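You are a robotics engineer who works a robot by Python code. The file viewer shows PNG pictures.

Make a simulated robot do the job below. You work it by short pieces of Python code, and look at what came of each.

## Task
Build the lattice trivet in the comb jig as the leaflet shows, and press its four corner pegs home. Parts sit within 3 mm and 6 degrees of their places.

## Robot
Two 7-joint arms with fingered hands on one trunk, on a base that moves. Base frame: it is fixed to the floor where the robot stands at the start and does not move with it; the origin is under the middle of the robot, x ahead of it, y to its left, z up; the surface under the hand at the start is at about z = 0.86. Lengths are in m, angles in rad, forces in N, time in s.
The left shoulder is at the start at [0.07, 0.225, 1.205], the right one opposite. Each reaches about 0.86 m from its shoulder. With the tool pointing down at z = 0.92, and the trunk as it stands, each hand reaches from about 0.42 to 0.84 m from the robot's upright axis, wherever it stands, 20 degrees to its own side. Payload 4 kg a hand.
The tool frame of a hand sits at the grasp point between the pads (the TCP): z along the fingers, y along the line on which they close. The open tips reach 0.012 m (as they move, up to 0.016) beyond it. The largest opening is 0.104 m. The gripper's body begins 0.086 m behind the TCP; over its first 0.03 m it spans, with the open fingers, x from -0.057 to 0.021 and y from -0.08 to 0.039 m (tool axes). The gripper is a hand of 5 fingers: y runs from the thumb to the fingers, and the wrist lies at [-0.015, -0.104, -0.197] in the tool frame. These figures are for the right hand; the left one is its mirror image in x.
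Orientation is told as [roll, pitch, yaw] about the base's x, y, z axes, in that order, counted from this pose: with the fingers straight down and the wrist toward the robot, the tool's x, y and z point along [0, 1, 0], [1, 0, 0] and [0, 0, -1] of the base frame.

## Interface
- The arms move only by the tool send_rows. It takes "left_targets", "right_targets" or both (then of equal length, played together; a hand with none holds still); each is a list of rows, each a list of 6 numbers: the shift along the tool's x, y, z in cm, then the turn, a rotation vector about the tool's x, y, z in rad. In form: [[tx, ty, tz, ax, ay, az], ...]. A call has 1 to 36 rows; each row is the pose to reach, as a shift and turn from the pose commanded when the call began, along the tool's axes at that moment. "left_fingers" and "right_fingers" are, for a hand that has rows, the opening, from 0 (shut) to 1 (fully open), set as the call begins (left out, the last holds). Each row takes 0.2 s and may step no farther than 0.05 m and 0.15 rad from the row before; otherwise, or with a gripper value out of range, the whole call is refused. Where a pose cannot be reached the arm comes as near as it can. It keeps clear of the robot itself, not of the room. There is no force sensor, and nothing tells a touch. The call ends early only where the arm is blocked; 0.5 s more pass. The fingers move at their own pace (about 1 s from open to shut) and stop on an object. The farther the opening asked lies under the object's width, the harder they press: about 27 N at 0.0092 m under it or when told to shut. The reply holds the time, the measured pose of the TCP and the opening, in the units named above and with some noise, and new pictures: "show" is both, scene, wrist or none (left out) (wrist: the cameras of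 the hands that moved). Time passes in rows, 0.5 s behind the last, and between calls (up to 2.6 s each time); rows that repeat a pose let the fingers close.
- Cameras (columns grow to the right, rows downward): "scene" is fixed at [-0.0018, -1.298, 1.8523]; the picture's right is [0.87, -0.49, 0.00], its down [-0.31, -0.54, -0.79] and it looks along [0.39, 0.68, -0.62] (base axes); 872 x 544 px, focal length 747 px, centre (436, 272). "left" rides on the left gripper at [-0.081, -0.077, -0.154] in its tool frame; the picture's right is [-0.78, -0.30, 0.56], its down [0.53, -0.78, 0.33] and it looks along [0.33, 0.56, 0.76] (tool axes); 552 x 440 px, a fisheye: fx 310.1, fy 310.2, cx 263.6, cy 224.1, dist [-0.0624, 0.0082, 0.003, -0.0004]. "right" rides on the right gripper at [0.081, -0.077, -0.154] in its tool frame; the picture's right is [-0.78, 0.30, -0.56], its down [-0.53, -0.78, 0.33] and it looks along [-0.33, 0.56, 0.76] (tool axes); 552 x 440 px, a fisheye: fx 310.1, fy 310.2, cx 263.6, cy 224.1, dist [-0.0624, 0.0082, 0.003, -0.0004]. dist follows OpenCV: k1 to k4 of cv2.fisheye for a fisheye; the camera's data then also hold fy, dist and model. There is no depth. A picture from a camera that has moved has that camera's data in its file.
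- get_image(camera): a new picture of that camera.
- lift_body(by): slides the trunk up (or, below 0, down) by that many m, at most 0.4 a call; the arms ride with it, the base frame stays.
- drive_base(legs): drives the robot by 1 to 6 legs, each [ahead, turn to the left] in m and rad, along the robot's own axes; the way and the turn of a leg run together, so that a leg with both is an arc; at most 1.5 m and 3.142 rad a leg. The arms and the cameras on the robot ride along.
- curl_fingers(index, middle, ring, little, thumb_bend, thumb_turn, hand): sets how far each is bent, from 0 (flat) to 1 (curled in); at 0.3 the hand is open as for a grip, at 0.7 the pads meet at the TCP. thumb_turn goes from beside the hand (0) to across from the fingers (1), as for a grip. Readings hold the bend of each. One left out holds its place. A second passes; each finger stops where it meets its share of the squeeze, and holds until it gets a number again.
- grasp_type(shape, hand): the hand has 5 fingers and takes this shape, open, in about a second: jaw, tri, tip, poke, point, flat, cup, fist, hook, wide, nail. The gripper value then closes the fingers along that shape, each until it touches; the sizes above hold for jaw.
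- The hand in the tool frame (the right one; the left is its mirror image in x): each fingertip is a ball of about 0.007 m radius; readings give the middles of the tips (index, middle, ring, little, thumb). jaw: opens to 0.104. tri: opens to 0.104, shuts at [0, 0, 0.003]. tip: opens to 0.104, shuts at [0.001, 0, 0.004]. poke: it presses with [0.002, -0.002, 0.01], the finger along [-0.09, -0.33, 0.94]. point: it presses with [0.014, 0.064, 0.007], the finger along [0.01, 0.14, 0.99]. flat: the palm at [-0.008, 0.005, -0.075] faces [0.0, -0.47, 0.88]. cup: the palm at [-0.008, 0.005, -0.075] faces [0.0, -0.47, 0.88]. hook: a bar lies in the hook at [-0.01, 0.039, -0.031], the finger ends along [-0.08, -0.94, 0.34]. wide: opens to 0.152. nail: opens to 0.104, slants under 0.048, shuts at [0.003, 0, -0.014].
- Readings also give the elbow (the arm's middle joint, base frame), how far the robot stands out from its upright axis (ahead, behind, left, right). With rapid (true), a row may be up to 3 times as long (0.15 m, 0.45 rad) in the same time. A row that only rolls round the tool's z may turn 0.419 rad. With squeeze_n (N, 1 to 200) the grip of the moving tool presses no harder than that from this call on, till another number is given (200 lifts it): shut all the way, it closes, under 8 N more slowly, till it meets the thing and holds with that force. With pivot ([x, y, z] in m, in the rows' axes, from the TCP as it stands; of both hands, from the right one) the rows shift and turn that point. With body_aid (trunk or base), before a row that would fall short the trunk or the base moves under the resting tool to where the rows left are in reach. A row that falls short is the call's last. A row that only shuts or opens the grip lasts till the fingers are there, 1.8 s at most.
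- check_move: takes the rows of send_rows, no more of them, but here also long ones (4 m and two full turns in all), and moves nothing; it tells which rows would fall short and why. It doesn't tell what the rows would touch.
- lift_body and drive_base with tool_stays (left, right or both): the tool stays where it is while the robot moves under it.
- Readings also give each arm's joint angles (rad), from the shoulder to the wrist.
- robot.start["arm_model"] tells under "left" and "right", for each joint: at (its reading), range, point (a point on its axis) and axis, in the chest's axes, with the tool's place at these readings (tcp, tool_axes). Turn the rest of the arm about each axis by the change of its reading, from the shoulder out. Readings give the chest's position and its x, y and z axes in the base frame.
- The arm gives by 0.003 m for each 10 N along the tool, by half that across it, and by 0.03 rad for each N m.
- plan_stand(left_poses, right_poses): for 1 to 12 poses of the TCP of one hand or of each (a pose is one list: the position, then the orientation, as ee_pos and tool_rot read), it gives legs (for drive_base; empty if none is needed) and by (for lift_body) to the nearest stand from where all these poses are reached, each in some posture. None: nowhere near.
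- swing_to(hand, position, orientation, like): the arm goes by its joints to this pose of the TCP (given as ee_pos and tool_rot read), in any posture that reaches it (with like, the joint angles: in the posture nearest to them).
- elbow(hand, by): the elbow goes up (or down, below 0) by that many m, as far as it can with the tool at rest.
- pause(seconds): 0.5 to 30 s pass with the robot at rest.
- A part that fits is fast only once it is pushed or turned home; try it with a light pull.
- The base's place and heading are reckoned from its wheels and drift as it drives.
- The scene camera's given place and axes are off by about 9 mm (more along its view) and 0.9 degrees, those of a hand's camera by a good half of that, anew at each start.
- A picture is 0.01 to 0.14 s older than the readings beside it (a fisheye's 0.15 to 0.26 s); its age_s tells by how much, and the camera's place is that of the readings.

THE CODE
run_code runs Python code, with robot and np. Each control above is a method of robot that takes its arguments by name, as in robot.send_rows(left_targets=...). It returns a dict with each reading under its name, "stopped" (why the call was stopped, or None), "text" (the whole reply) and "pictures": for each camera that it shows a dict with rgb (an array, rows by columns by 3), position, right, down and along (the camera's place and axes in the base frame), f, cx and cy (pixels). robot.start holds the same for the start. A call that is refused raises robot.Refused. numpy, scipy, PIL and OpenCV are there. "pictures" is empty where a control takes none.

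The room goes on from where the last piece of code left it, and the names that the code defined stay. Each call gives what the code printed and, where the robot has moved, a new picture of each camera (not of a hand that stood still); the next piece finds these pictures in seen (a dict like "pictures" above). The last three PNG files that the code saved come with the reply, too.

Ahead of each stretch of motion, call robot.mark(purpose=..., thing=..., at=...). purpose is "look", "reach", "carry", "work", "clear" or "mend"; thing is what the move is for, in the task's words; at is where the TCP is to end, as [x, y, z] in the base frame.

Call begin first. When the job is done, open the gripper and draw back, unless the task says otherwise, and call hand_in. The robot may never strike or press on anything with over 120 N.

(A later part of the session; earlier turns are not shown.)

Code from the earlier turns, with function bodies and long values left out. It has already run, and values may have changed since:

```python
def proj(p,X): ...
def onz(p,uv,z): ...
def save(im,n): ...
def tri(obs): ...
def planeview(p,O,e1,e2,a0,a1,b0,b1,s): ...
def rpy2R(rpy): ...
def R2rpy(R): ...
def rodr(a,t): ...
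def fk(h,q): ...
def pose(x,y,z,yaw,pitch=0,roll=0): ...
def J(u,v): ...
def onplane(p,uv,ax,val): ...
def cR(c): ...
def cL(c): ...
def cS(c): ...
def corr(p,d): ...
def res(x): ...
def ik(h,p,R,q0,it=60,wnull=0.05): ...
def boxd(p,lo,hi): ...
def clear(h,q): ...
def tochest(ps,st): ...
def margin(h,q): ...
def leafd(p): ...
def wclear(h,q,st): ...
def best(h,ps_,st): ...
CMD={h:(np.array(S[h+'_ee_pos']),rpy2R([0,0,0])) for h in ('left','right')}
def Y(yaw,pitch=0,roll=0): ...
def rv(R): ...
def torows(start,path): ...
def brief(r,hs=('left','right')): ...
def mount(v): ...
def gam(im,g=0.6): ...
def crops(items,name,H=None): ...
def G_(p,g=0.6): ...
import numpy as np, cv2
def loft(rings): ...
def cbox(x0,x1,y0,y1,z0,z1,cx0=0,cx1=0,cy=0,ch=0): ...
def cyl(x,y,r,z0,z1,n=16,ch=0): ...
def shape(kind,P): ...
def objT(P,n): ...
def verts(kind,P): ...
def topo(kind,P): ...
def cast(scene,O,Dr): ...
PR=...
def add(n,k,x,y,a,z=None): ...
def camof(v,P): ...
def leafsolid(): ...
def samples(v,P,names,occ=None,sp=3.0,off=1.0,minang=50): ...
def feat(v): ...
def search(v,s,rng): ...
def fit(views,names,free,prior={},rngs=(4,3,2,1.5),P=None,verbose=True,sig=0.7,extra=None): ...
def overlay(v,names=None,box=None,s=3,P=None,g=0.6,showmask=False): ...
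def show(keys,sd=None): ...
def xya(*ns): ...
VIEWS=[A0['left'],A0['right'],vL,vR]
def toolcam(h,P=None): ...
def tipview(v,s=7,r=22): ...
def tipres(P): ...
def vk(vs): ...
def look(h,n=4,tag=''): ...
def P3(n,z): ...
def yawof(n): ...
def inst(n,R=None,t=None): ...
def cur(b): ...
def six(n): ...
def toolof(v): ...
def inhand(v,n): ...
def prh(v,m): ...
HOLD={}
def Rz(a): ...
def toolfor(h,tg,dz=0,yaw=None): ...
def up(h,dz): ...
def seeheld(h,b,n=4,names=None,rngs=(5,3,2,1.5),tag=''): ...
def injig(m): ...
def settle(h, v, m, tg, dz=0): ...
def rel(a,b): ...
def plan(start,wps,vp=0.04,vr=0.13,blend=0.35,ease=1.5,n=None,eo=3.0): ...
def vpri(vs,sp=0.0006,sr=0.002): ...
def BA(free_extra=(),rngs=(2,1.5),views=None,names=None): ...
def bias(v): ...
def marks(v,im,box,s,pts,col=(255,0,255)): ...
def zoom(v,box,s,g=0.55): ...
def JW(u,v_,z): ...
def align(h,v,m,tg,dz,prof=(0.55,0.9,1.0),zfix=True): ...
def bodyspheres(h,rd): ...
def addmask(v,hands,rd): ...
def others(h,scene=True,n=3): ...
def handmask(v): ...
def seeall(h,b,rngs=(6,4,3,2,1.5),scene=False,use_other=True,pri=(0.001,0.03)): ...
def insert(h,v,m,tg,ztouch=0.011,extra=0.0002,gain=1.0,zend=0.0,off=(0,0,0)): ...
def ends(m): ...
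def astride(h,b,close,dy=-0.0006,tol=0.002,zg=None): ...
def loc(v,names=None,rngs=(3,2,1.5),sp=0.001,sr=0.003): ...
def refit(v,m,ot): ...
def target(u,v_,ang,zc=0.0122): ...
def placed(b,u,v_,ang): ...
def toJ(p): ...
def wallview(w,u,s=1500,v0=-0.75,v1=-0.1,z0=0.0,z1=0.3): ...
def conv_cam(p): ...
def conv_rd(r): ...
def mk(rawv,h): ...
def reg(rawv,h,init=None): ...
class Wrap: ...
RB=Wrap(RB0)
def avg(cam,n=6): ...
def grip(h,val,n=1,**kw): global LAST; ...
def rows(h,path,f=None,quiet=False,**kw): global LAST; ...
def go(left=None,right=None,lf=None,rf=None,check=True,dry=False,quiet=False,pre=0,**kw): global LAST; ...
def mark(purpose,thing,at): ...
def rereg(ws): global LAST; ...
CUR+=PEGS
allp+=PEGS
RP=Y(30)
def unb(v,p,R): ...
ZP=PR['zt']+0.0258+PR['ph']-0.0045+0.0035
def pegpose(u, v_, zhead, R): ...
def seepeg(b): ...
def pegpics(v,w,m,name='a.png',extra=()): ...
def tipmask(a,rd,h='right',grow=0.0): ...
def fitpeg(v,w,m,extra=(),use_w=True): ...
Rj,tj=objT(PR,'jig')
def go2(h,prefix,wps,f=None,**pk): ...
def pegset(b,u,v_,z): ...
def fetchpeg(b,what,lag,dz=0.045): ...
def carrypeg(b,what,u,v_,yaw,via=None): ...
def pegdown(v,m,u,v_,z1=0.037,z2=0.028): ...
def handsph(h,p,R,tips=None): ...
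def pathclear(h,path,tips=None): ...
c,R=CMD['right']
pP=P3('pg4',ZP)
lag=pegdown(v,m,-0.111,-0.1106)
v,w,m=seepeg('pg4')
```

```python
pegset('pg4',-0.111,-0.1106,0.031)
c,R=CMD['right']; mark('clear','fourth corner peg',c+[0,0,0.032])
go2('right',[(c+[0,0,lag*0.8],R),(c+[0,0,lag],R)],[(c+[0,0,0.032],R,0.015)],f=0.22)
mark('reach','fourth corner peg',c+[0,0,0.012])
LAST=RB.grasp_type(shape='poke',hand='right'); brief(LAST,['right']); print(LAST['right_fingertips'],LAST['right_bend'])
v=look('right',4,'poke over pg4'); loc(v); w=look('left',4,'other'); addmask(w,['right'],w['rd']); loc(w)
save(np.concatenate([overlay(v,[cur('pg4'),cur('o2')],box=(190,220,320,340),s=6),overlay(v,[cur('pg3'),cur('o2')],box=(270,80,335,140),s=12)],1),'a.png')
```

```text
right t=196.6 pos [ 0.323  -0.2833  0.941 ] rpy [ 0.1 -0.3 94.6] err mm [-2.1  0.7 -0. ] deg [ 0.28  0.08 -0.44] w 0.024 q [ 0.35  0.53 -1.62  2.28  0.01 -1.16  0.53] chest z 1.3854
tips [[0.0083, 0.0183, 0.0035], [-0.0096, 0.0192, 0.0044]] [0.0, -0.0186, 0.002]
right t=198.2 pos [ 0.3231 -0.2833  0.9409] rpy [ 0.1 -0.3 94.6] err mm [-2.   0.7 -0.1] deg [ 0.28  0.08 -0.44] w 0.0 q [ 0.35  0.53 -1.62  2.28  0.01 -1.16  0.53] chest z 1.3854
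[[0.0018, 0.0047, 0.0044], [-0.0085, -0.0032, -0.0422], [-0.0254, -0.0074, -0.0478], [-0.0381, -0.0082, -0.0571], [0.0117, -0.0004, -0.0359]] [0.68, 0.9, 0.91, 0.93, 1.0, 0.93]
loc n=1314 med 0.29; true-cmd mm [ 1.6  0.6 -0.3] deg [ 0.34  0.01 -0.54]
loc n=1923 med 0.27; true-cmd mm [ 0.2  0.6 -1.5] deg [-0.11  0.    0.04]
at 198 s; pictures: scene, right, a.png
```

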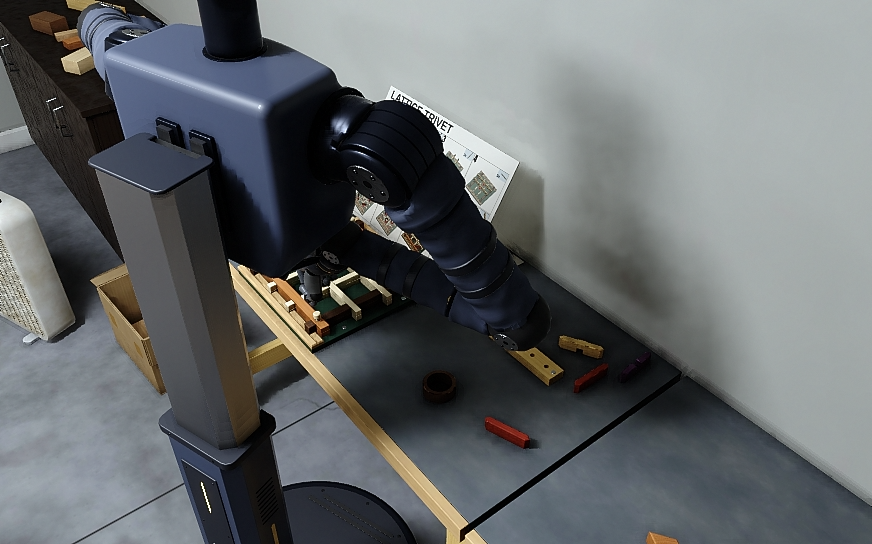

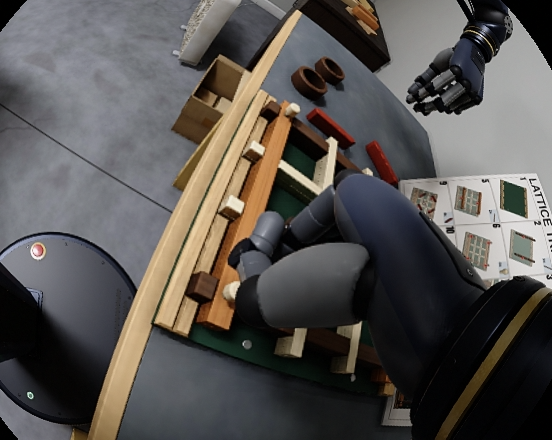

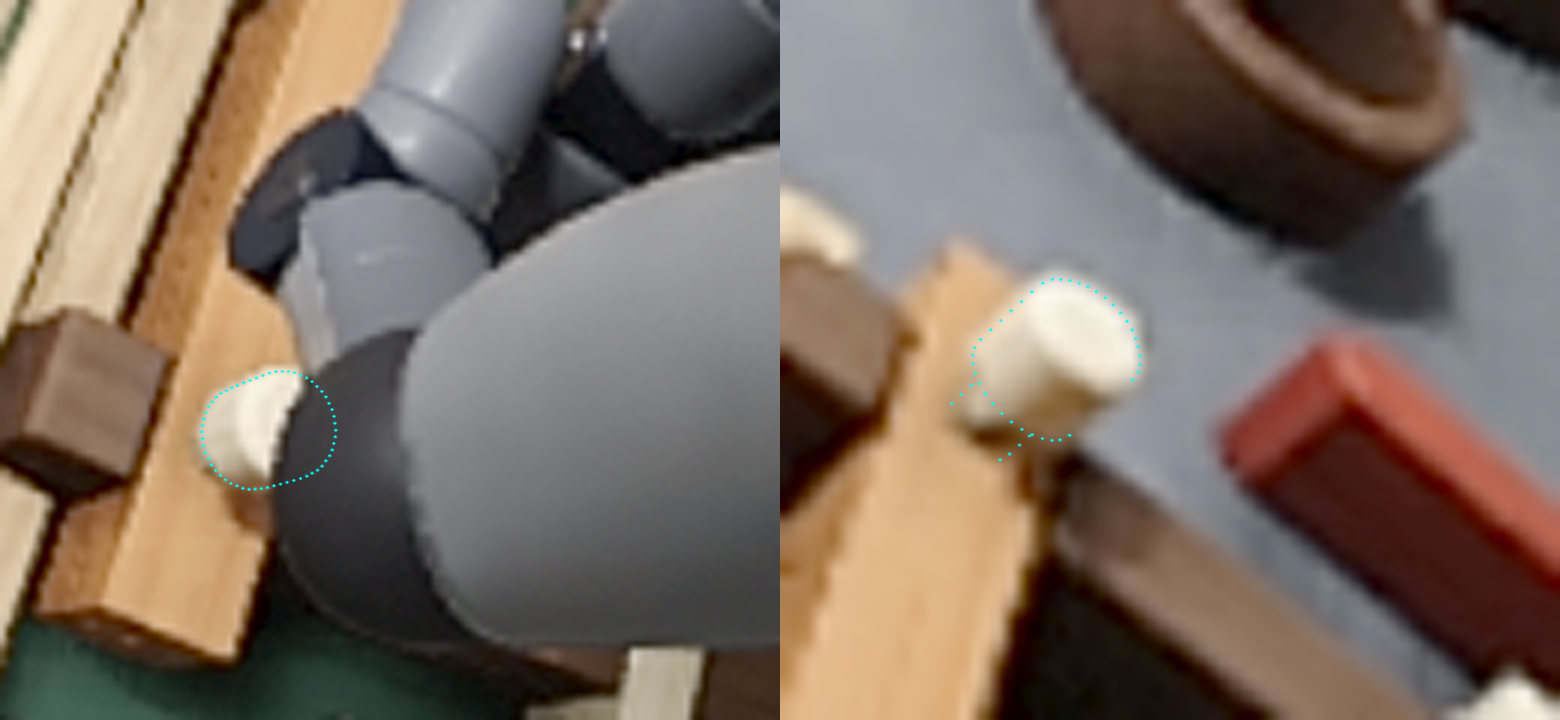

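```python
TIP=np.array([0.0018,0.0035,0.0112])
def presspose(u,v_,zhead,R):  # tool pose with the fingertip on the head's top, the head's underside zhead over the plate
    return target(u,v_,0,zhead+0.0107)[0]-R@TIP,R
def pegz(views,b,names=()):
    m=cur(b); sd=fit(views,[m],[m+'.z'],{m+'.z':(PR[m+'.z'],0.005)},rngs=(3,2.5,2,1.5),verbose=False); print(b,'head z %.1f'%((objT(PR,m)[1]-tj)[2]*1e3),'n',len(fit.e)); return m
def pegcrop(a,b,r_=16,s=20,extra=()):
    m=cur(b); u=proj(camof(a,PR),objT(PR,m)[1]+[0,0,0.002]).round().astype(int); box=(u[0]-r_,u[1]-r_,u[0]+r_,u[1]+r_)
    mk0=a['mask']; a['mask']=np.zeros_like(mk0); o=overlay(a,[m]+list(extra),box=box,s=s,g=0.6); a['mask']=mk0; return o
R=CMD['right'][1]; p,R=unb(v,*presspose(-0.111,-0.1106,0.024,toolof(v)[1])); print(np.round((p-CMD['right'][0])*1e3,1))
mark('work','fourth corner peg',p)
path=[(p+[0,0,d],R) for d in (0.019,0.013,0.009,0.006,0.003,0.0,-0.003,-0.006,-0.0085,-0.0098,-0.010)]
r=rows('right',path); print('lag %.1f'%((r['right_ee_pos'][2]-CMD['right'][0][2])*1e3),'over home %.1f'%((r['right_ee_pos'][2]-p[2])*1e3))
w=look('left',4,'other'); addmask(w,['right'],w['rd']); loc(w); v1=look('right',3,'press'); loc(v1)
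pegset('pg4',-0.111,-0.1106,0.024)
s=avg('scene',4); s['objs']=list(CUR); s['id']=1000+len(VIEWS); addmask(s,['left','right'],w['rd']); fit([s],[c for c in CUR if c in allp],vk([s]),vpri([s],0.0003,0.001),rngs=(2,1.5),verbose=False)
save(np.concatenate([pegcrop(w,'pg4',extra=[cur('o2')]),pegcrop(s,'pg4',extra=[cur('o2')])],1),'a.png')
```

```text
[  2.5  -2.7 -23.9]
right t=200.6 pos [ 0.3257 -0.2832  0.9167] rpy [ 0.3 -0.8 94.7] err mm [-1.9  3.4  9.6] deg [ 0.78  0.35 -0.33] w 0.0 q [ 0.33  0.55 -1.62  2.21 -0.01 -1.06  0.53] chest z 1.3855
tips [[0.0031, -0.003, 0.0021], [-0.0084, -0.0034, -0.046]] [0.006, -0.004, -0.0409]
lag 9.6 over home -0.4
loc n=1915 med 0.26; true-cmd mm [-0.3  0.5 -1.7] deg [-0.1  -0.02  0.04]
loc n=1314 med 0.35; true-cmd mm [0.1 3.8 8.7] deg [ 0.97  0.35 -0.49]
at 201 s; pictures: scene, right, a.png
```

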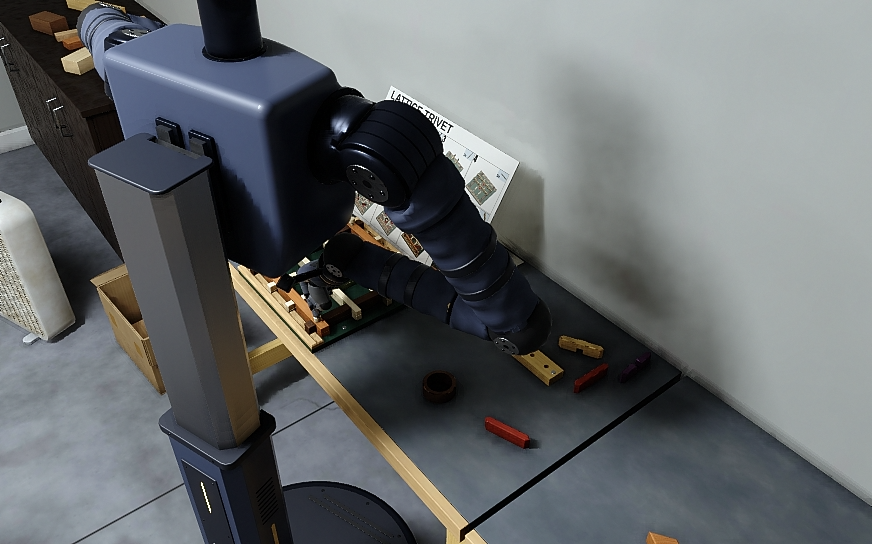

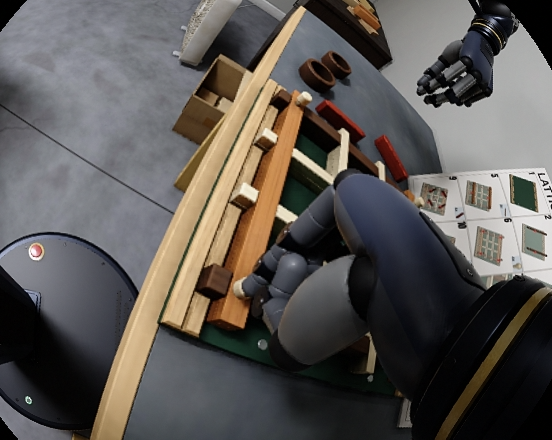

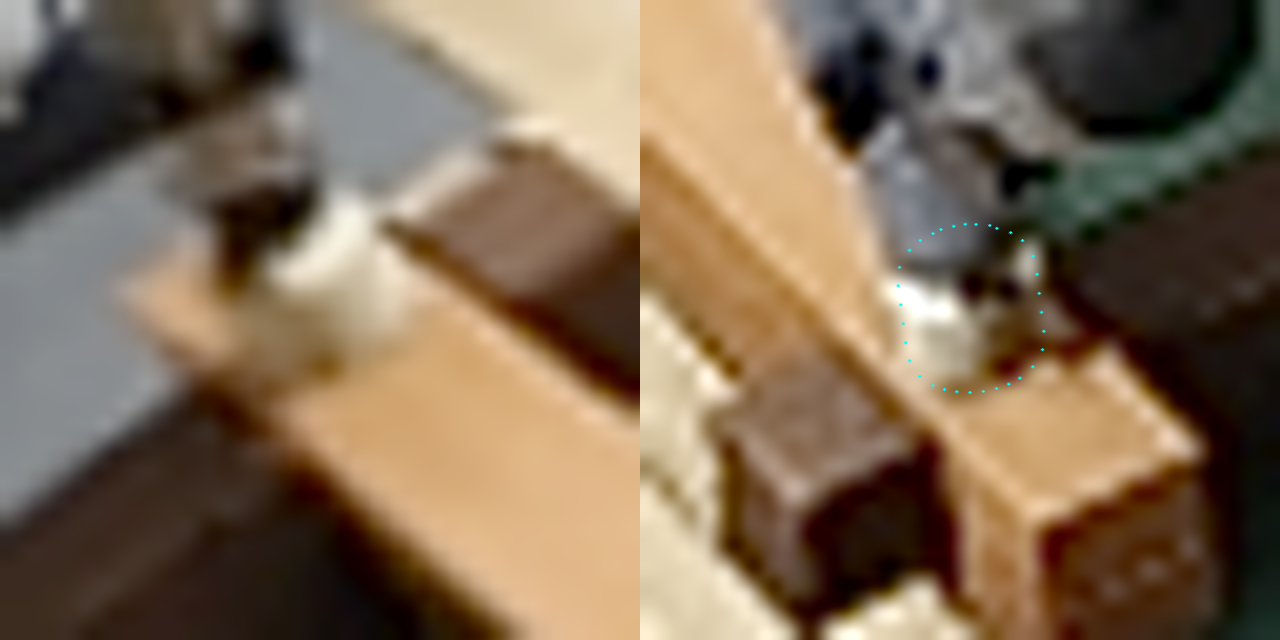

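```python
def pegcrop(a,b,r_=16,s=20,extra=()):
    a['objs']=list(CUR); m=cur(b); u=proj(camof(a,PR),objT(PR,m)[1]+[0,0,0.002]).round().astype(int); box=(u[0]-r_,u[1]-r_,u[0]+r_,u[1]+r_)
    mk0=a['mask']; a['mask']=np.zeros_like(mk0); o=overlay(a,[m]+list(extra),box=box,s=s,g=0.6); a['mask']=mk0; return o
save(np.concatenate([pegcrop(v1,'pg4',32,10,extra=[cur('o2')]),pegcrop(w,'pg4',extra=[cur('o2')])],1),'a.png')
p_,R_=toolof(v1); print('tip in jig',np.round(Rj.T@(p_+R_@np.array(LAST['right_fingertips'][0])-tj)*1e3,1)); injig(cur('o2')); print(PR['H'],{k:PR[k] for k in PR if k.startswith('p') and '.' not in k})
```

```text
tip in jig [-113.8 -113.7   42.7]
o2@5 in jig mm [111.   -0.    0.4] rpy [0.0, 0.0, 90.0]
0.02360208110541189 {'pr': np.float64(0.00647034859276594), 'ph': np.float64(0.010693619414410615), 'pc': 0.001, 'ps': 0.0038, 'pl': 0.018, 'pt': 0.0015}
at 201 s; pictures: a.png
```

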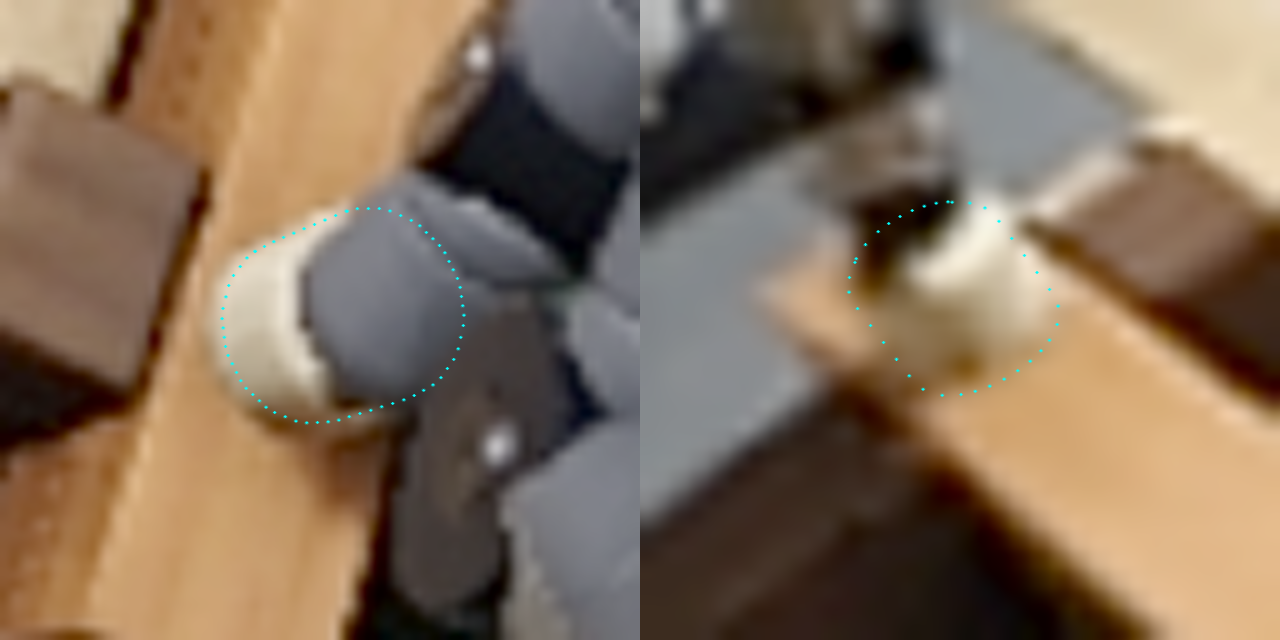

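```python
def pegfit(views,b,free='xyz',poke=None,rngs=(3,2.5,2,1.5),sxy=0.0006):
    m=cur(b); keep=[a['mask'] for a in views]
    for a in views:
        a['objs']=list(CUR)
        if poke is not None:
            cam=camof(a,PR); m_=np.zeros(a['rgb'].shape[:2],np.uint8); p,R=toolof(poke); tp=np.array(poke['rd']['right_fingertips'][0])
            for t in np.linspace(0,1,8):
                X=p+R@(tp+t*np.array([0,0.014,-0.03])); u=proj(cam,X); cv2.circle(m_,(int(round(u[0])),int(round(u[1]))),int((0.0072+0.003*t)/np.linalg.norm(X-cam['position'])*cam['f']+1.5),1,-1)
            X=p+R@np.array(poke['rd']['right_fingertips'][4]); u=proj(cam,X); cv2.circle(m_,(int(round(u[0])),int(round(u[1]))),int(0.011/np.linalg.norm(X-cam['position'])*cam['f']),1,-1)
            a['mask']=m_
    fr=[m+'.'+e for e in free]; sd=fit(views,[m],fr,{k:(PR[k],0.005 if k[-1]=='z' else sxy) for k in fr},rngs=rngs,verbose=False,sig=0.6)
    for a,k in zip(views,keep): a['mask']=k
    print(b,'head (u,v,z) mm',np.round(Rj.T@(objT(PR,m)[1]-tj)*1e3,1),'n',len(fit.e),'med %.2f'%np.median(np.abs(fit.e))); show(fr,sd)
pegfit([v1,w,s],'pg4',poke=v1)
save(np.concatenate([pegcrop(v1,'pg4',32,8,extra=[cur('o2')]),pegcrop(w,'pg4',16,16,extra=[cur('o2')]),pegcrop(s,'pg4',16,16,extra=[cur('o2')])],1),'a.png')
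for b in('pg1','pg2','pg3'): pegfit([w]+([v] if b=='pg3' else []),b,free='z')
```

```text
pg4 head (u,v,z) mm [-111.8 -111.2   24.1] n 43 med 0.19
pg4@4.x=326.45(0.18) pg4@4.y=-283.28(0.23) pg4@4.z=35.13(0.38)
pg1 head (u,v,z) mm [ 111.  -111.    30.9] n 20 med 0.15
pg1@4.z=41.91(0.34)
Traceback (most recent call last):
  File "code94", line 16, in <module>
    for b in('pg1','pg2','pg3'): pegfit([w]+([v] if b=='pg3' else []),b,free='z')
                                 ~~~~~~^^^^^^^^^^^^^^^^^^^^^^^^^^^^^^^^^^^^^^^^^^
  File "code94", line 11, in pegfit
    fr=[m+'.'+e for e in free]; sd=fit(views,[m],fr,{k:(PR[k],0.005 if k[-1]=='z' else sxy) for k in fr},rngs=rngs,verbose=False,sig=0.6)
                                   ~~~^^^^^^^^^^^^^^^^^^^^^^^^^^^^^^^^^^^^^^^^^^^^^^^^^^^^^^^^^^^^^^^^^^^^^^^^^^^^^^^^^^^^^^^^^^^^^^^^^^^
ValueError: need at least one array to concatenate
at 201 s; pictures: a.png
```

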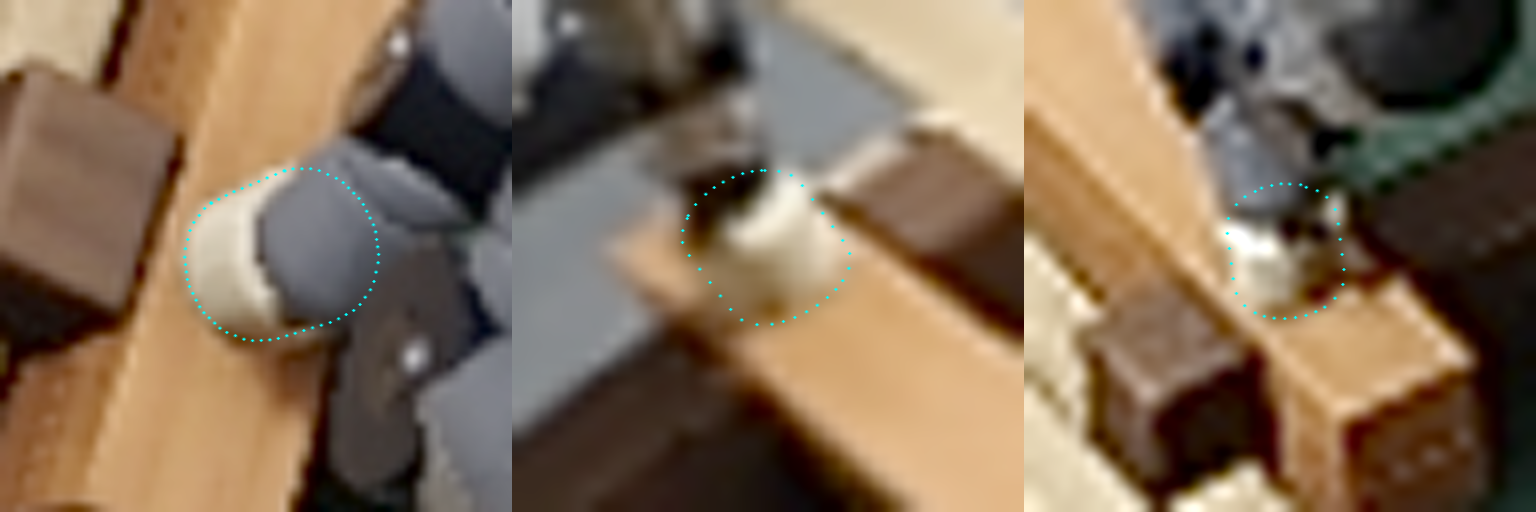

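```python
TIP=np.array([0.0022,0.0003,0.011])
def topeg(b,what,u,v_,yaw,dry=False):
    c,R=CMD['right']; p,R2=presspose(u,v_,0.031,Y(yaw)); z=p[2]+0.028
    wps=[(np.r_[c[:2],z],R,0.016),(np.r_[p[:2],z+0.002],R2),(p+[0,0,0.007],R2,0.012)]
    pathclear('right',plan(CMD['right'],wps,vp=0.04))
    if dry: go(right=wps+[(p-[0,0,0.018],R2)],vp=0.04,dry=True); return
    mark('reach',what,p); go(right=wps,vp=0.04)
    v=look('right',3,'over '+b); loc(v); return v
def press(v,b,what,u,v_,over=0.010,scene=False):
    p,R=unb(v,*presspose(u,v_,0.024,toolof(v)[1])); c=CMD['right'][0]; print('move',np.round((p-c)*1e3,1))
    mark('work',what,p); d0=c[2]-p[2]; q=c+(p-c)*0.7; q[2]=c[2]-0.002
    ds=[d for d in (0.009,0.006,0.003,0.0,-0.003,-0.006) if d<d0-0.003]+[-over+0.0015,-over+0.0002,-over]
    r=rows('right',[(q,R)]+[(p+[0,0,d],R) for d in ds]); print('lag %.1f'%((r['right_ee_pos'][2]-CMD['right'][0][2])*1e3),'over home %.1f'%((r['right_ee_pos'][2]-p[2])*1e3))
    pegset(b,u,v_,0.0245); w=look('left',4,'other'); addmask(w,['right'],w['rd']); loc(w); v1=look('right',4,'press'); loc(v1)
    p_,R_=toolof(v1); print('tip in jig',np.round(Rj.T@(p_+R_@np.array(LAST['right_fingertips'][0])-tj)*1e3,1))
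    pegfit([v1,w],b,poke=v1); ex=[cur('o1'),cur('o2')]
    save(np.concatenate([pegcrop(v1,b,32,10,extra=ex),pegcrop(w,b,16,20,extra=ex)],1),'a.png'); return v1,w
topeg('pg3','third corner peg',-0.111,0.111,100,dry=True)
v=topeg('pg3','third corner peg',-0.111,0.111,100); print(LAST['right_fingertips']); pegfit([v],'pg4',free='z'); pegfit([v],'pg3',free='z')
```

```text
clearance mm leaflet 233 wall 410 other arm 71 at rows [ 0 10 10] of 14
14 rows; every row is in reach
right 
clearance mm leaflet 233 wall 410 other arm 71 at rows [ 0 10 10] of 14
right t=203.9 pos [ 0.2992 -0.0613  0.933 ] rpy [-0.2 -0.3 99.7] err mm [0.5 1.7 2.3] deg [ 0.31 -0.12 -0.29] w 0.0 q [ 0.52 -0.1  -1.53  1.61  0.29 -1.1   0.37] chest z 1.385
  tips [[0.003, 0.0005, 0.0029], [-0.0084, -0.0034, -0.046]] [0.006, -0.004, -0.0409]
loc n=1153 med 0.22; true-cmd mm [2.4 1.4 0.7] deg [ 0.48 -0.08 -0.4 ]
[[0.003, 0.0005, 0.0029], [-0.0084, -0.0034, -0.046], [-0.024, -0.0068, -0.0545], [-0.0382, -0.0077, -0.0623], [0.006, -0.004, -0.0409]]
Traceback (most recent call last):
  File "code95", line 19, in <module>
    v=topeg('pg3','third corner peg',-0.111,0.111,100); print(LAST['right_fingertips']); pegfit([v],'pg4',free='z'); pegfit([v],'pg3',free='z')
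                                                                                         ~~~~~~^^^^^^^^^^^^^^^^^^^^
  File "code94", line 11, in pegfit
    fr=[m+'.'+e for e in free]; sd=fit(views,[m],fr,{k:(PR[k],0.005 if k[-1]=='z' else sxy) for k in fr},rngs=rngs,verbose=False,sig=0.6)
                                   ~~~^^^^^^^^^^^^^^^^^^^^^^^^^^^^^^^^^^^^^^^^^^^^^^^^^^^^^^^^^^^^^^^^^^^^^^^^^^^^^^^^^^^^^^^^^^^^^^^^^^^
ValueError: need at least one array to concatenate
at 204 s; pictures: scene, right
```

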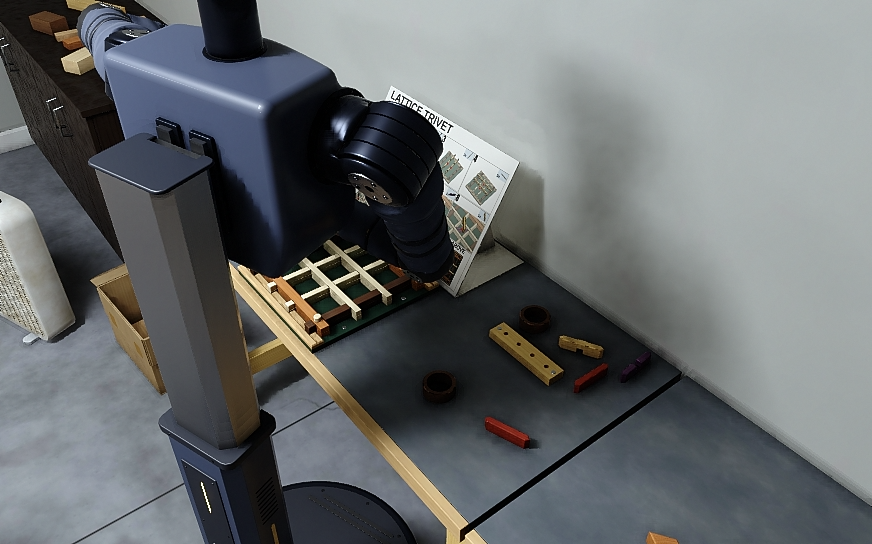

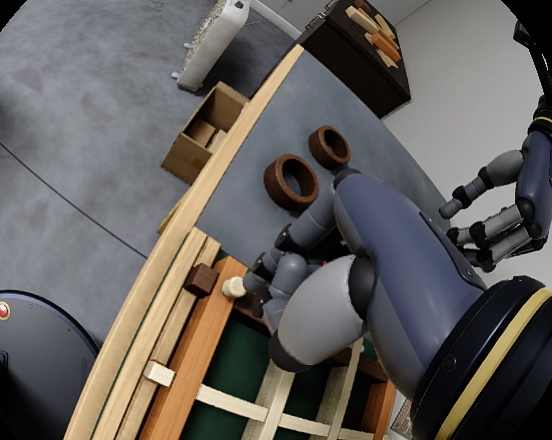

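```python
TIP=np.array([0.0025,0.0,0.0102]); v1,w=press(v,'pg3','third corner peg',-0.111,0.1112)
```

```text
move [ -2.2  -0.9 -16.1]
right t=206.4 pos [ 0.2962 -0.0592  0.9162] rpy [ 0.2 -0.9 99.9] err mm [-0.4  4.8 11.5] deg [ 0.86  0.38 -0.06] w 0.0 q [ 0.5  -0.11 -1.53  1.56  0.28 -1.04  0.36] chest z 1.3852
tips [[0.0037, -0.003, 0.0017], [-0.0084, -0.0034, -0.046]] [0.0061, -0.0024, -0.0416]
lag 11.5 over home 1.5
loc n=1515 med 0.26; true-cmd mm [-0.  -0.5 -1.1] deg [ 0.   -0.04  0.04]
loc n=1061 med 0.24; true-cmd mm [ 1.1  4.8 11.5] deg [ 1.15  0.5  -0.22]
tip in jig [-112.9  111.7   43.4]
pg3 head (u,v,z) mm [-112.2  111.4   25.6] n 33 med 0.53
pg3@4.x=295.25(0.20) pg3@4.y=-62.91(0.28) pg3@4.z=36.57(0.56)
at 206 s; pictures: scene, right, a.png
```

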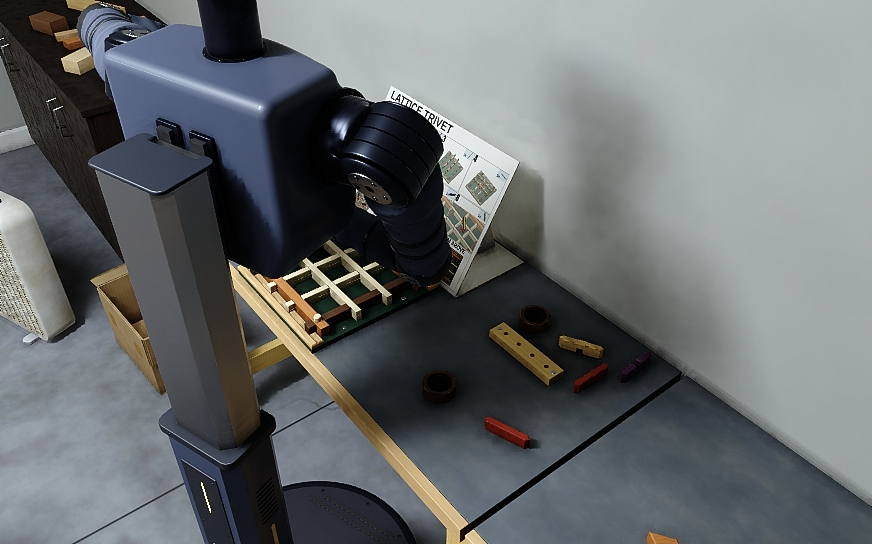

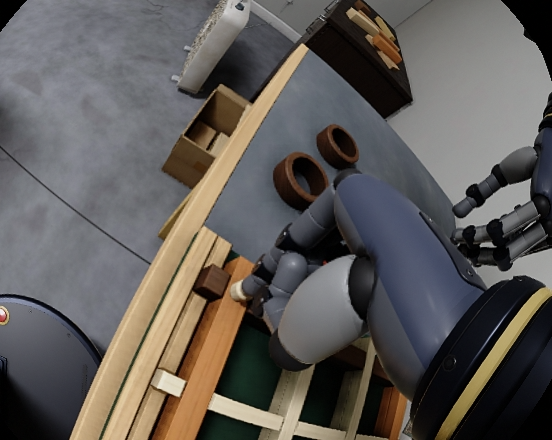

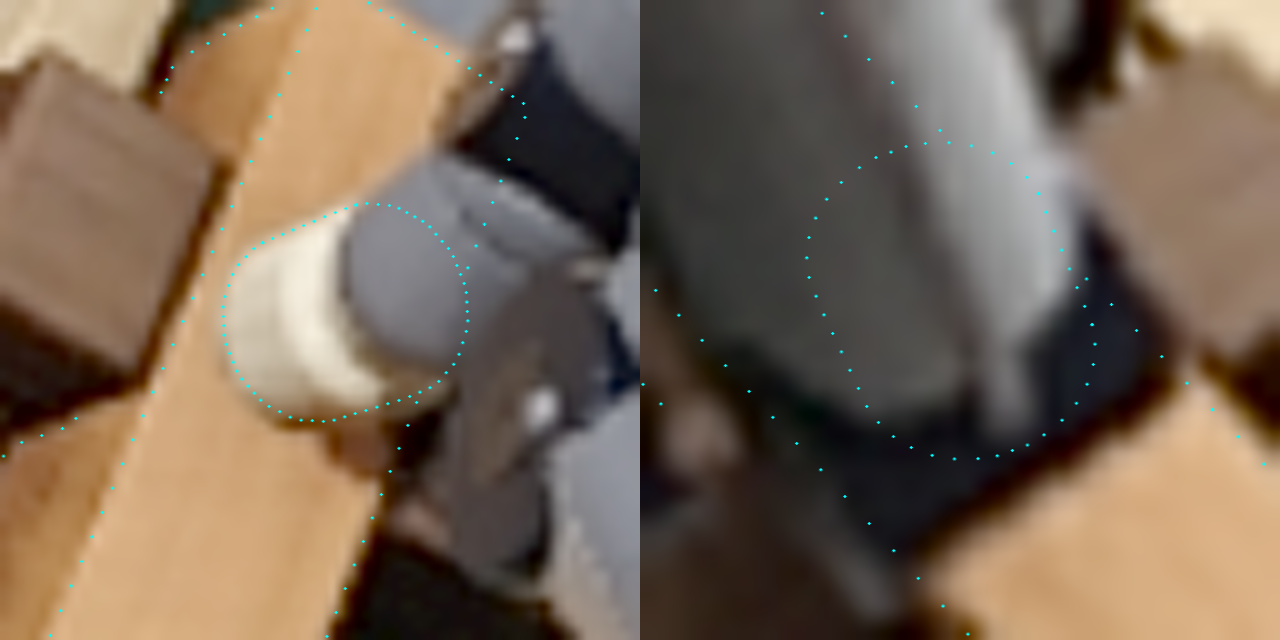

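```python
pegset('pg3',-0.111,0.1113,0.0245); pegfit([v1],'pg3',free='z',poke=v1)
for yw in (80,90,100): topeg('pg2','second corner peg',0.111,0.1113,yw,dry=True)
```

```text
pg3 head (u,v,z) mm [-111.   111.3   24.2] n 9 med 1.33
pg3@5.z=35.21(1.28)
clearance mm leaflet 42 wall 189 other arm 28 at rows [13 10  7] of 14
14 rows; every row is in reach
right 
clearance mm leaflet 43 wall 191 other arm 27 at rows [13 10  7] of 14
14 rows; every row is in reach
right 
clearance mm leaflet 45 wall 188 other arm 27 at rows [13 10  7] of 14
14 rows; every row is in reach
right
at 206 s; pictures: scene
```

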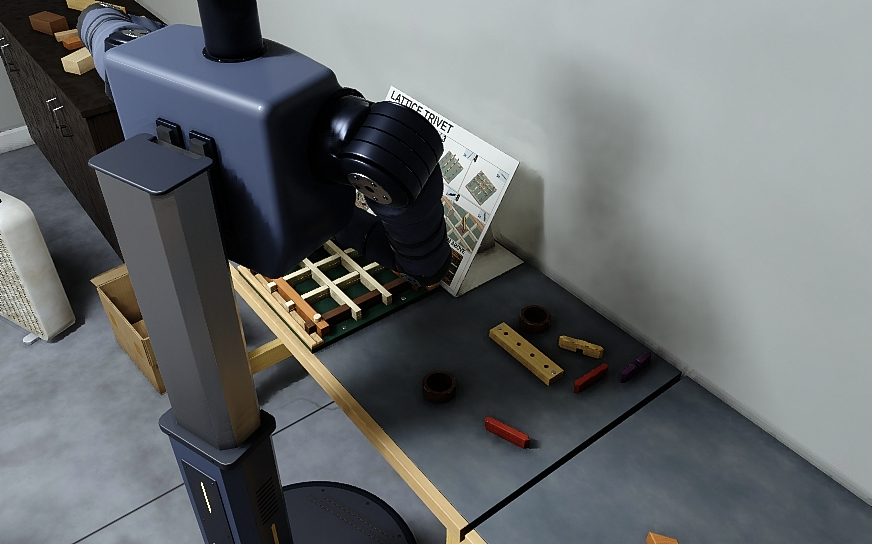

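```python
v=topeg('pg2','second corner peg',0.111,0.1113,90); pegfit([v],'pg2',free='z',poke=v)
v1,w=press(v,'pg2','second corner peg',0.111,0.1113,over=0.011)
```

```text
clearance mm leaflet 43 wall 191 other arm 27 at rows [13 10  7] of 14
right t=209.4 pos [ 0.5198 -0.0316  0.9326] rpy [ 0.  -0.1 90. ] err mm [1.  0.5 2.7] deg [ 0.11 -0.   -0.03] w 0.0 q [ 0.82  0.04 -1.4   1.32  0.7  -0.87  0.2 ] chest z 1.3855
  tips [[0.0017, 0.0014, 0.0024], [-0.0084, -0.0034, -0.046]] [0.0061, -0.0024, -0.0416]
loc n=1375 med 0.26; true-cmd mm [3.1 1.4 1.3] deg [ 0.25  0.13 -0.1 ]
pg2 head (u,v,z) mm [111.  111.   30.9] n 38 med 0.72
pg2@3.z=41.90(0.27)
move [ -3.1  -1.5 -15.9]
right t=211.7 pos [ 0.5169 -0.0277  0.9162] rpy [-0.  -1.1 90. ] err mm [ 1.2  5.9 13.1] deg [ 1.09 -0.   -0.03] w 0.0 q [ 0.81  0.02 -1.42  1.28  0.69 -0.81  0.2 ] chest z 1.3853
tips [[0.0035, -0.0026, 0.0012], [-0.0084, -0.0034, -0.046]] [0.0061, -0.0024, -0.0416]
lag 13.1 over home 2.1
loc n=1858 med 0.26; true-cmd mm [-0.4 -0.6 -1. ] deg [-0.04 -0.01  0.04]
loc n=1449 med 0.32; true-cmd mm [ 1.8  5.4 12.8] deg [ 1.26  0.17 -0.01]
tip in jig [108.9 113.   43.6]
pg2 head (u,v,z) mm [110.2 112.   23.9] n 37 med 0.55
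pg2@4.x=515.37(0.24) pg2@4.y=-31.52(0.21) pg2@4.z=34.92(0.50)
at 212 s; pictures: scene, right, a.png
```

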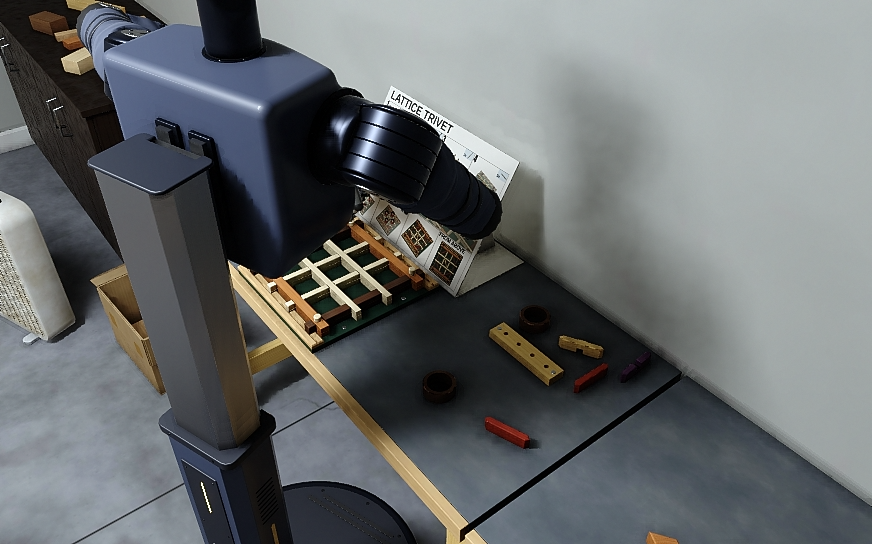

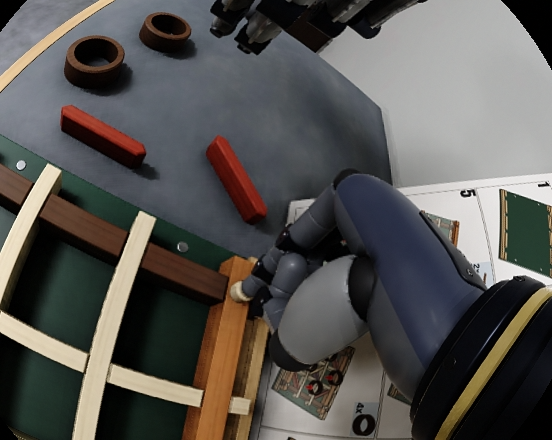

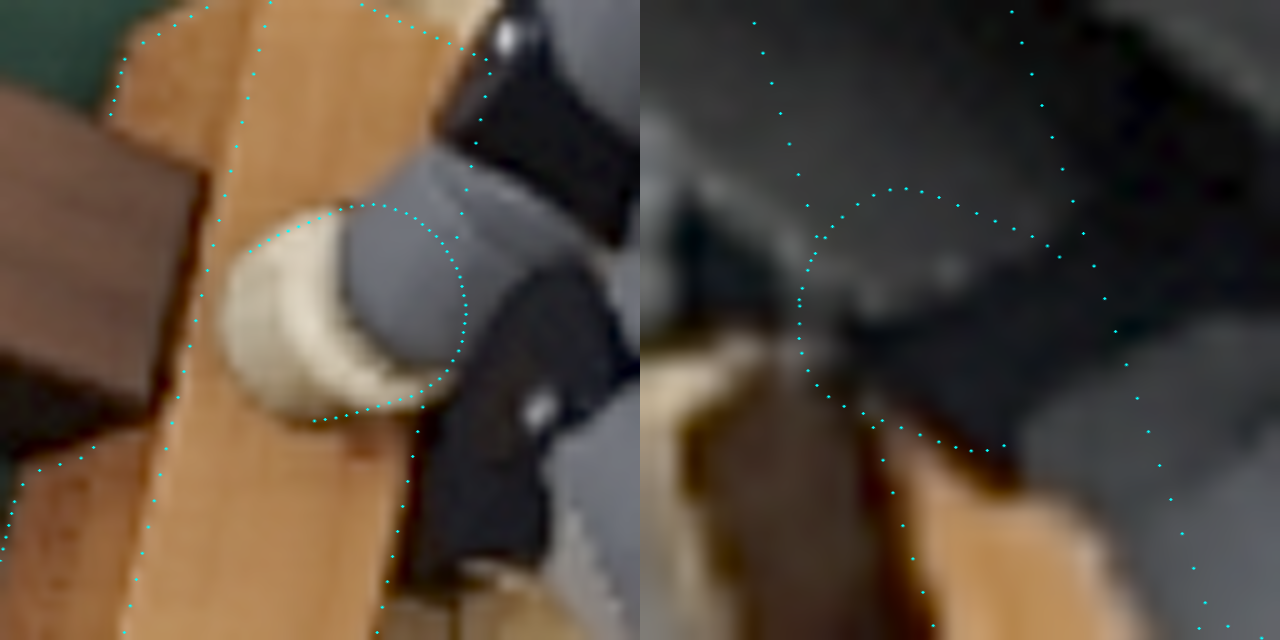

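```python
topeg('pg1','first corner peg',0.111,-0.111,85,dry=True)
v=topeg('pg1','first corner peg',0.111,-0.111,85); pegfit([v],'pg1',free='z',poke=v)
v1,w=press(v,'pg1','first corner peg',0.111,-0.111,over=0.010)
```

```text
clearance mm leaflet 35 wall 190 other arm 58 at rows [ 0 10  2] of 14
14 rows; every row is in reach
right 
clearance mm leaflet 35 wall 190 other arm 58 at rows [ 0 10  2] of 14
right t=214.7 pos [ 0.5496 -0.2515  0.9304] rpy [ 0.1  0.1 84.8] err mm [0.1 1.  0.5] deg [-0.05  0.06 -0.18] w 0.0 q [ 0.65  0.7  -1.37  1.97  0.58 -0.84  0.32] chest z 1.3843
  tips [[0.0027, -0.0016, 0.0019], [-0.0084, -0.0034, -0.046]] [0.0061, -0.0024, -0.0416]
loc n=2150 med 0.28; true-cmd mm [ 2.1 -0.7  0.6] deg [ 0.14  0.05 -0.36]
pg1 head (u,v,z) mm [ 111.  -111.    29.6] n 29 med 0.39
pg1@4.z=40.63(0.33)
move [ -2.1   0.7 -14.6]
right t=217.2 pos [ 0.5468 -0.246   0.916 ] rpy [-0.1 -0.7 85. ] err mm [-0.6  5.8 10.6] deg [ 0.68 -0.12 -0.01] w 0.0 q [ 0.62  0.68 -1.37  1.93  0.56 -0.8   0.32] chest z 1.3861
tips [[0.0035, -0.0037, 0.0012], [-0.0084, -0.0034, -0.046]] [0.0061, -0.0024, -0.0416]
lag 10.6 over home 0.6
loc n=1787 med 0.25; true-cmd mm [-1.  -0.  -1.1] deg [-0.07 -0.07  0.05]
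loc n=2205 med 0.27; true-cmd mm [ 1.6  3.7 10.5] deg [ 0.88 -0.06 -0.25]
tip in jig [ 109.3 -109.9   43.6]
pg1 head (u,v,z) mm [ 110.2 -110.6   24.4] n 33 med 0.37
pg1@5.x=546.22(0.25) pg1@5.y=-252.01(0.22) pg1@5.z=35.38(0.51)
at 217 s; pictures: scene, right, a.png
```

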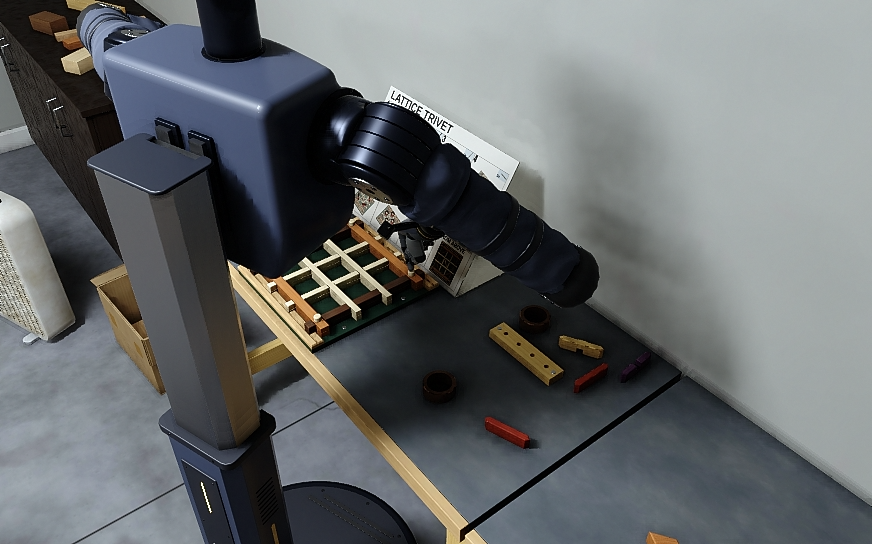

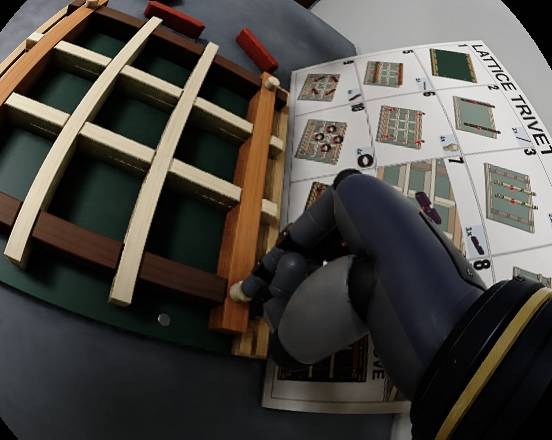

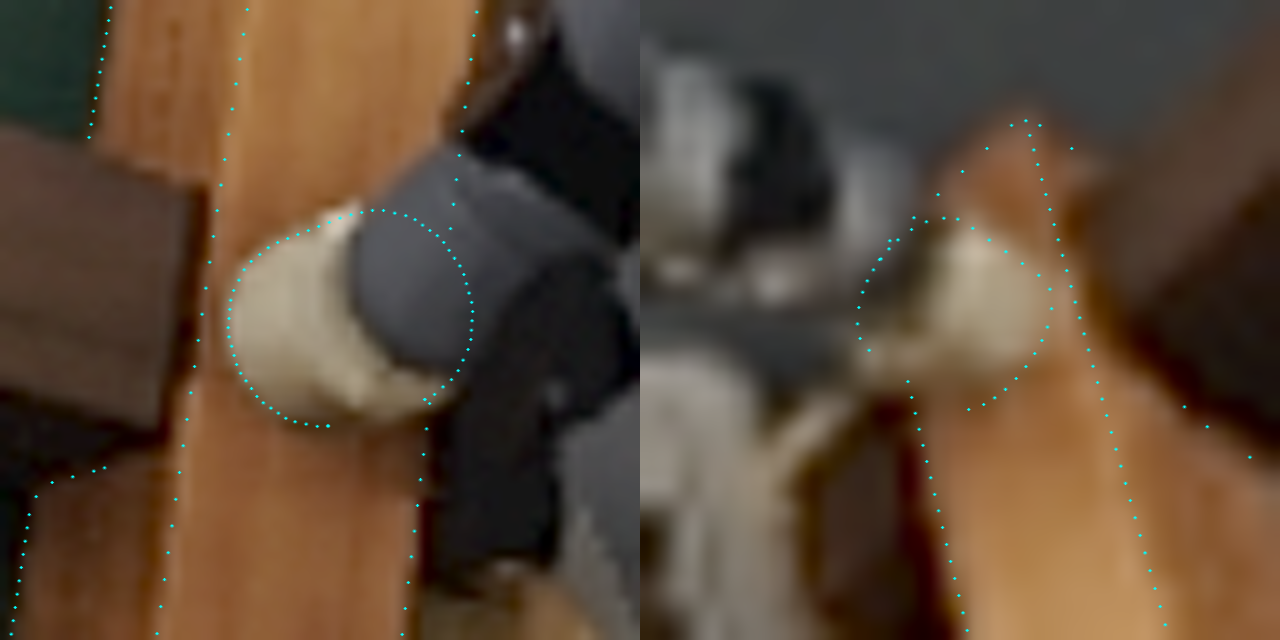

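```python
c,R=CMD['right']; mark('clear','first corner peg',c+[0,0,0.032])
go(right=[(c+[0,0,0.032],R,0.014)],quiet=True)
mark('reach','first corner peg',target(0.111,-0.111,0,0.036)[0])
LAST=RB.grasp_type(shape='tri',hand='right'); brief(LAST,['right']); print(LAST['right_fingertips'])
v=look('right',4,'over pg1'); loc(v); w=look('left',4,'other'); addmask(w,['right'],w['rd']); loc(w)
s=avg('scene',4); s['objs']=list(CUR); s['id']=1000+len(VIEWS); addmask(s,['left','right'],w['rd']); fit([s],[c for c in CUR if c in allp],vk([s]),vpri([s],0.0003,0.001),rngs=(2,1.5),verbose=False)
for b in('pg1','pg2','pg3','pg4'):
    try: pegfit([v,w,s],b)
    except Exception as e: print(b,e)
save(np.concatenate([pegcrop(v,'pg1',24,10),pegcrop(w,'pg1',16,15),pegcrop(v,'pg2',16,15)],1),'a.png')
```

```text
right t=219.4 pos [ 0.5472 -0.2505  0.9378] rpy [ 0.1  0.2 84.9] err mm [-0.2  1.3  0.4] deg [-0.17  0.07 -0.13] w 0.0961 q [ 0.66  0.7  -1.38  1.99  0.58 -0.85  0.34] chest z 1.3859
[[0.0061, 0.0572, 0.0032], [-0.0088, 0.0524, 0.005], [-0.024, -0.0068, -0.0545], [-0.0377, -0.008, -0.0624], [0.0005, -0.0557, 0.0034]]
loc n=2165 med 0.27; true-cmd mm [ 2.6 -0.4 -0.5] deg [ 0.07 -0.03 -0.35]
loc n=1795 med 0.25; true-cmd mm [ 0.3  0.5 -1.3] deg [-0.09  0.03  0.05]
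pg1 head (u,v,z) mm [ 110.6 -110.8   25.2] n 78 med 0.22
pg1@5.x=546.62(0.17) pg1@5.y=-252.15(0.16) pg1@5.z=36.18(0.30)
pg2 head (u,v,z) mm [110.7 111.7  25. ] n 49 med 0.27
pg2@4.x=515.97(0.24) pg2@4.y=-31.75(0.57) pg2@4.z=36.05(0.47)
pg3 head (u,v,z) mm [-111.6  111.5   24.6] n 68 med 0.36
pg3@5.x=295.84(0.21) pg3@5.y=-62.68(0.23) pg3@5.z=35.59(0.24)
pg4 head (u,v,z) mm [-111.3 -110.7   25.1] n 49 med 0.23
pg4@4.x=326.87(0.26) pg4@4.y=-282.75(0.33) pg4@4.z=36.11(0.29)
at 220 s; pictures: scene, right, a.png
```

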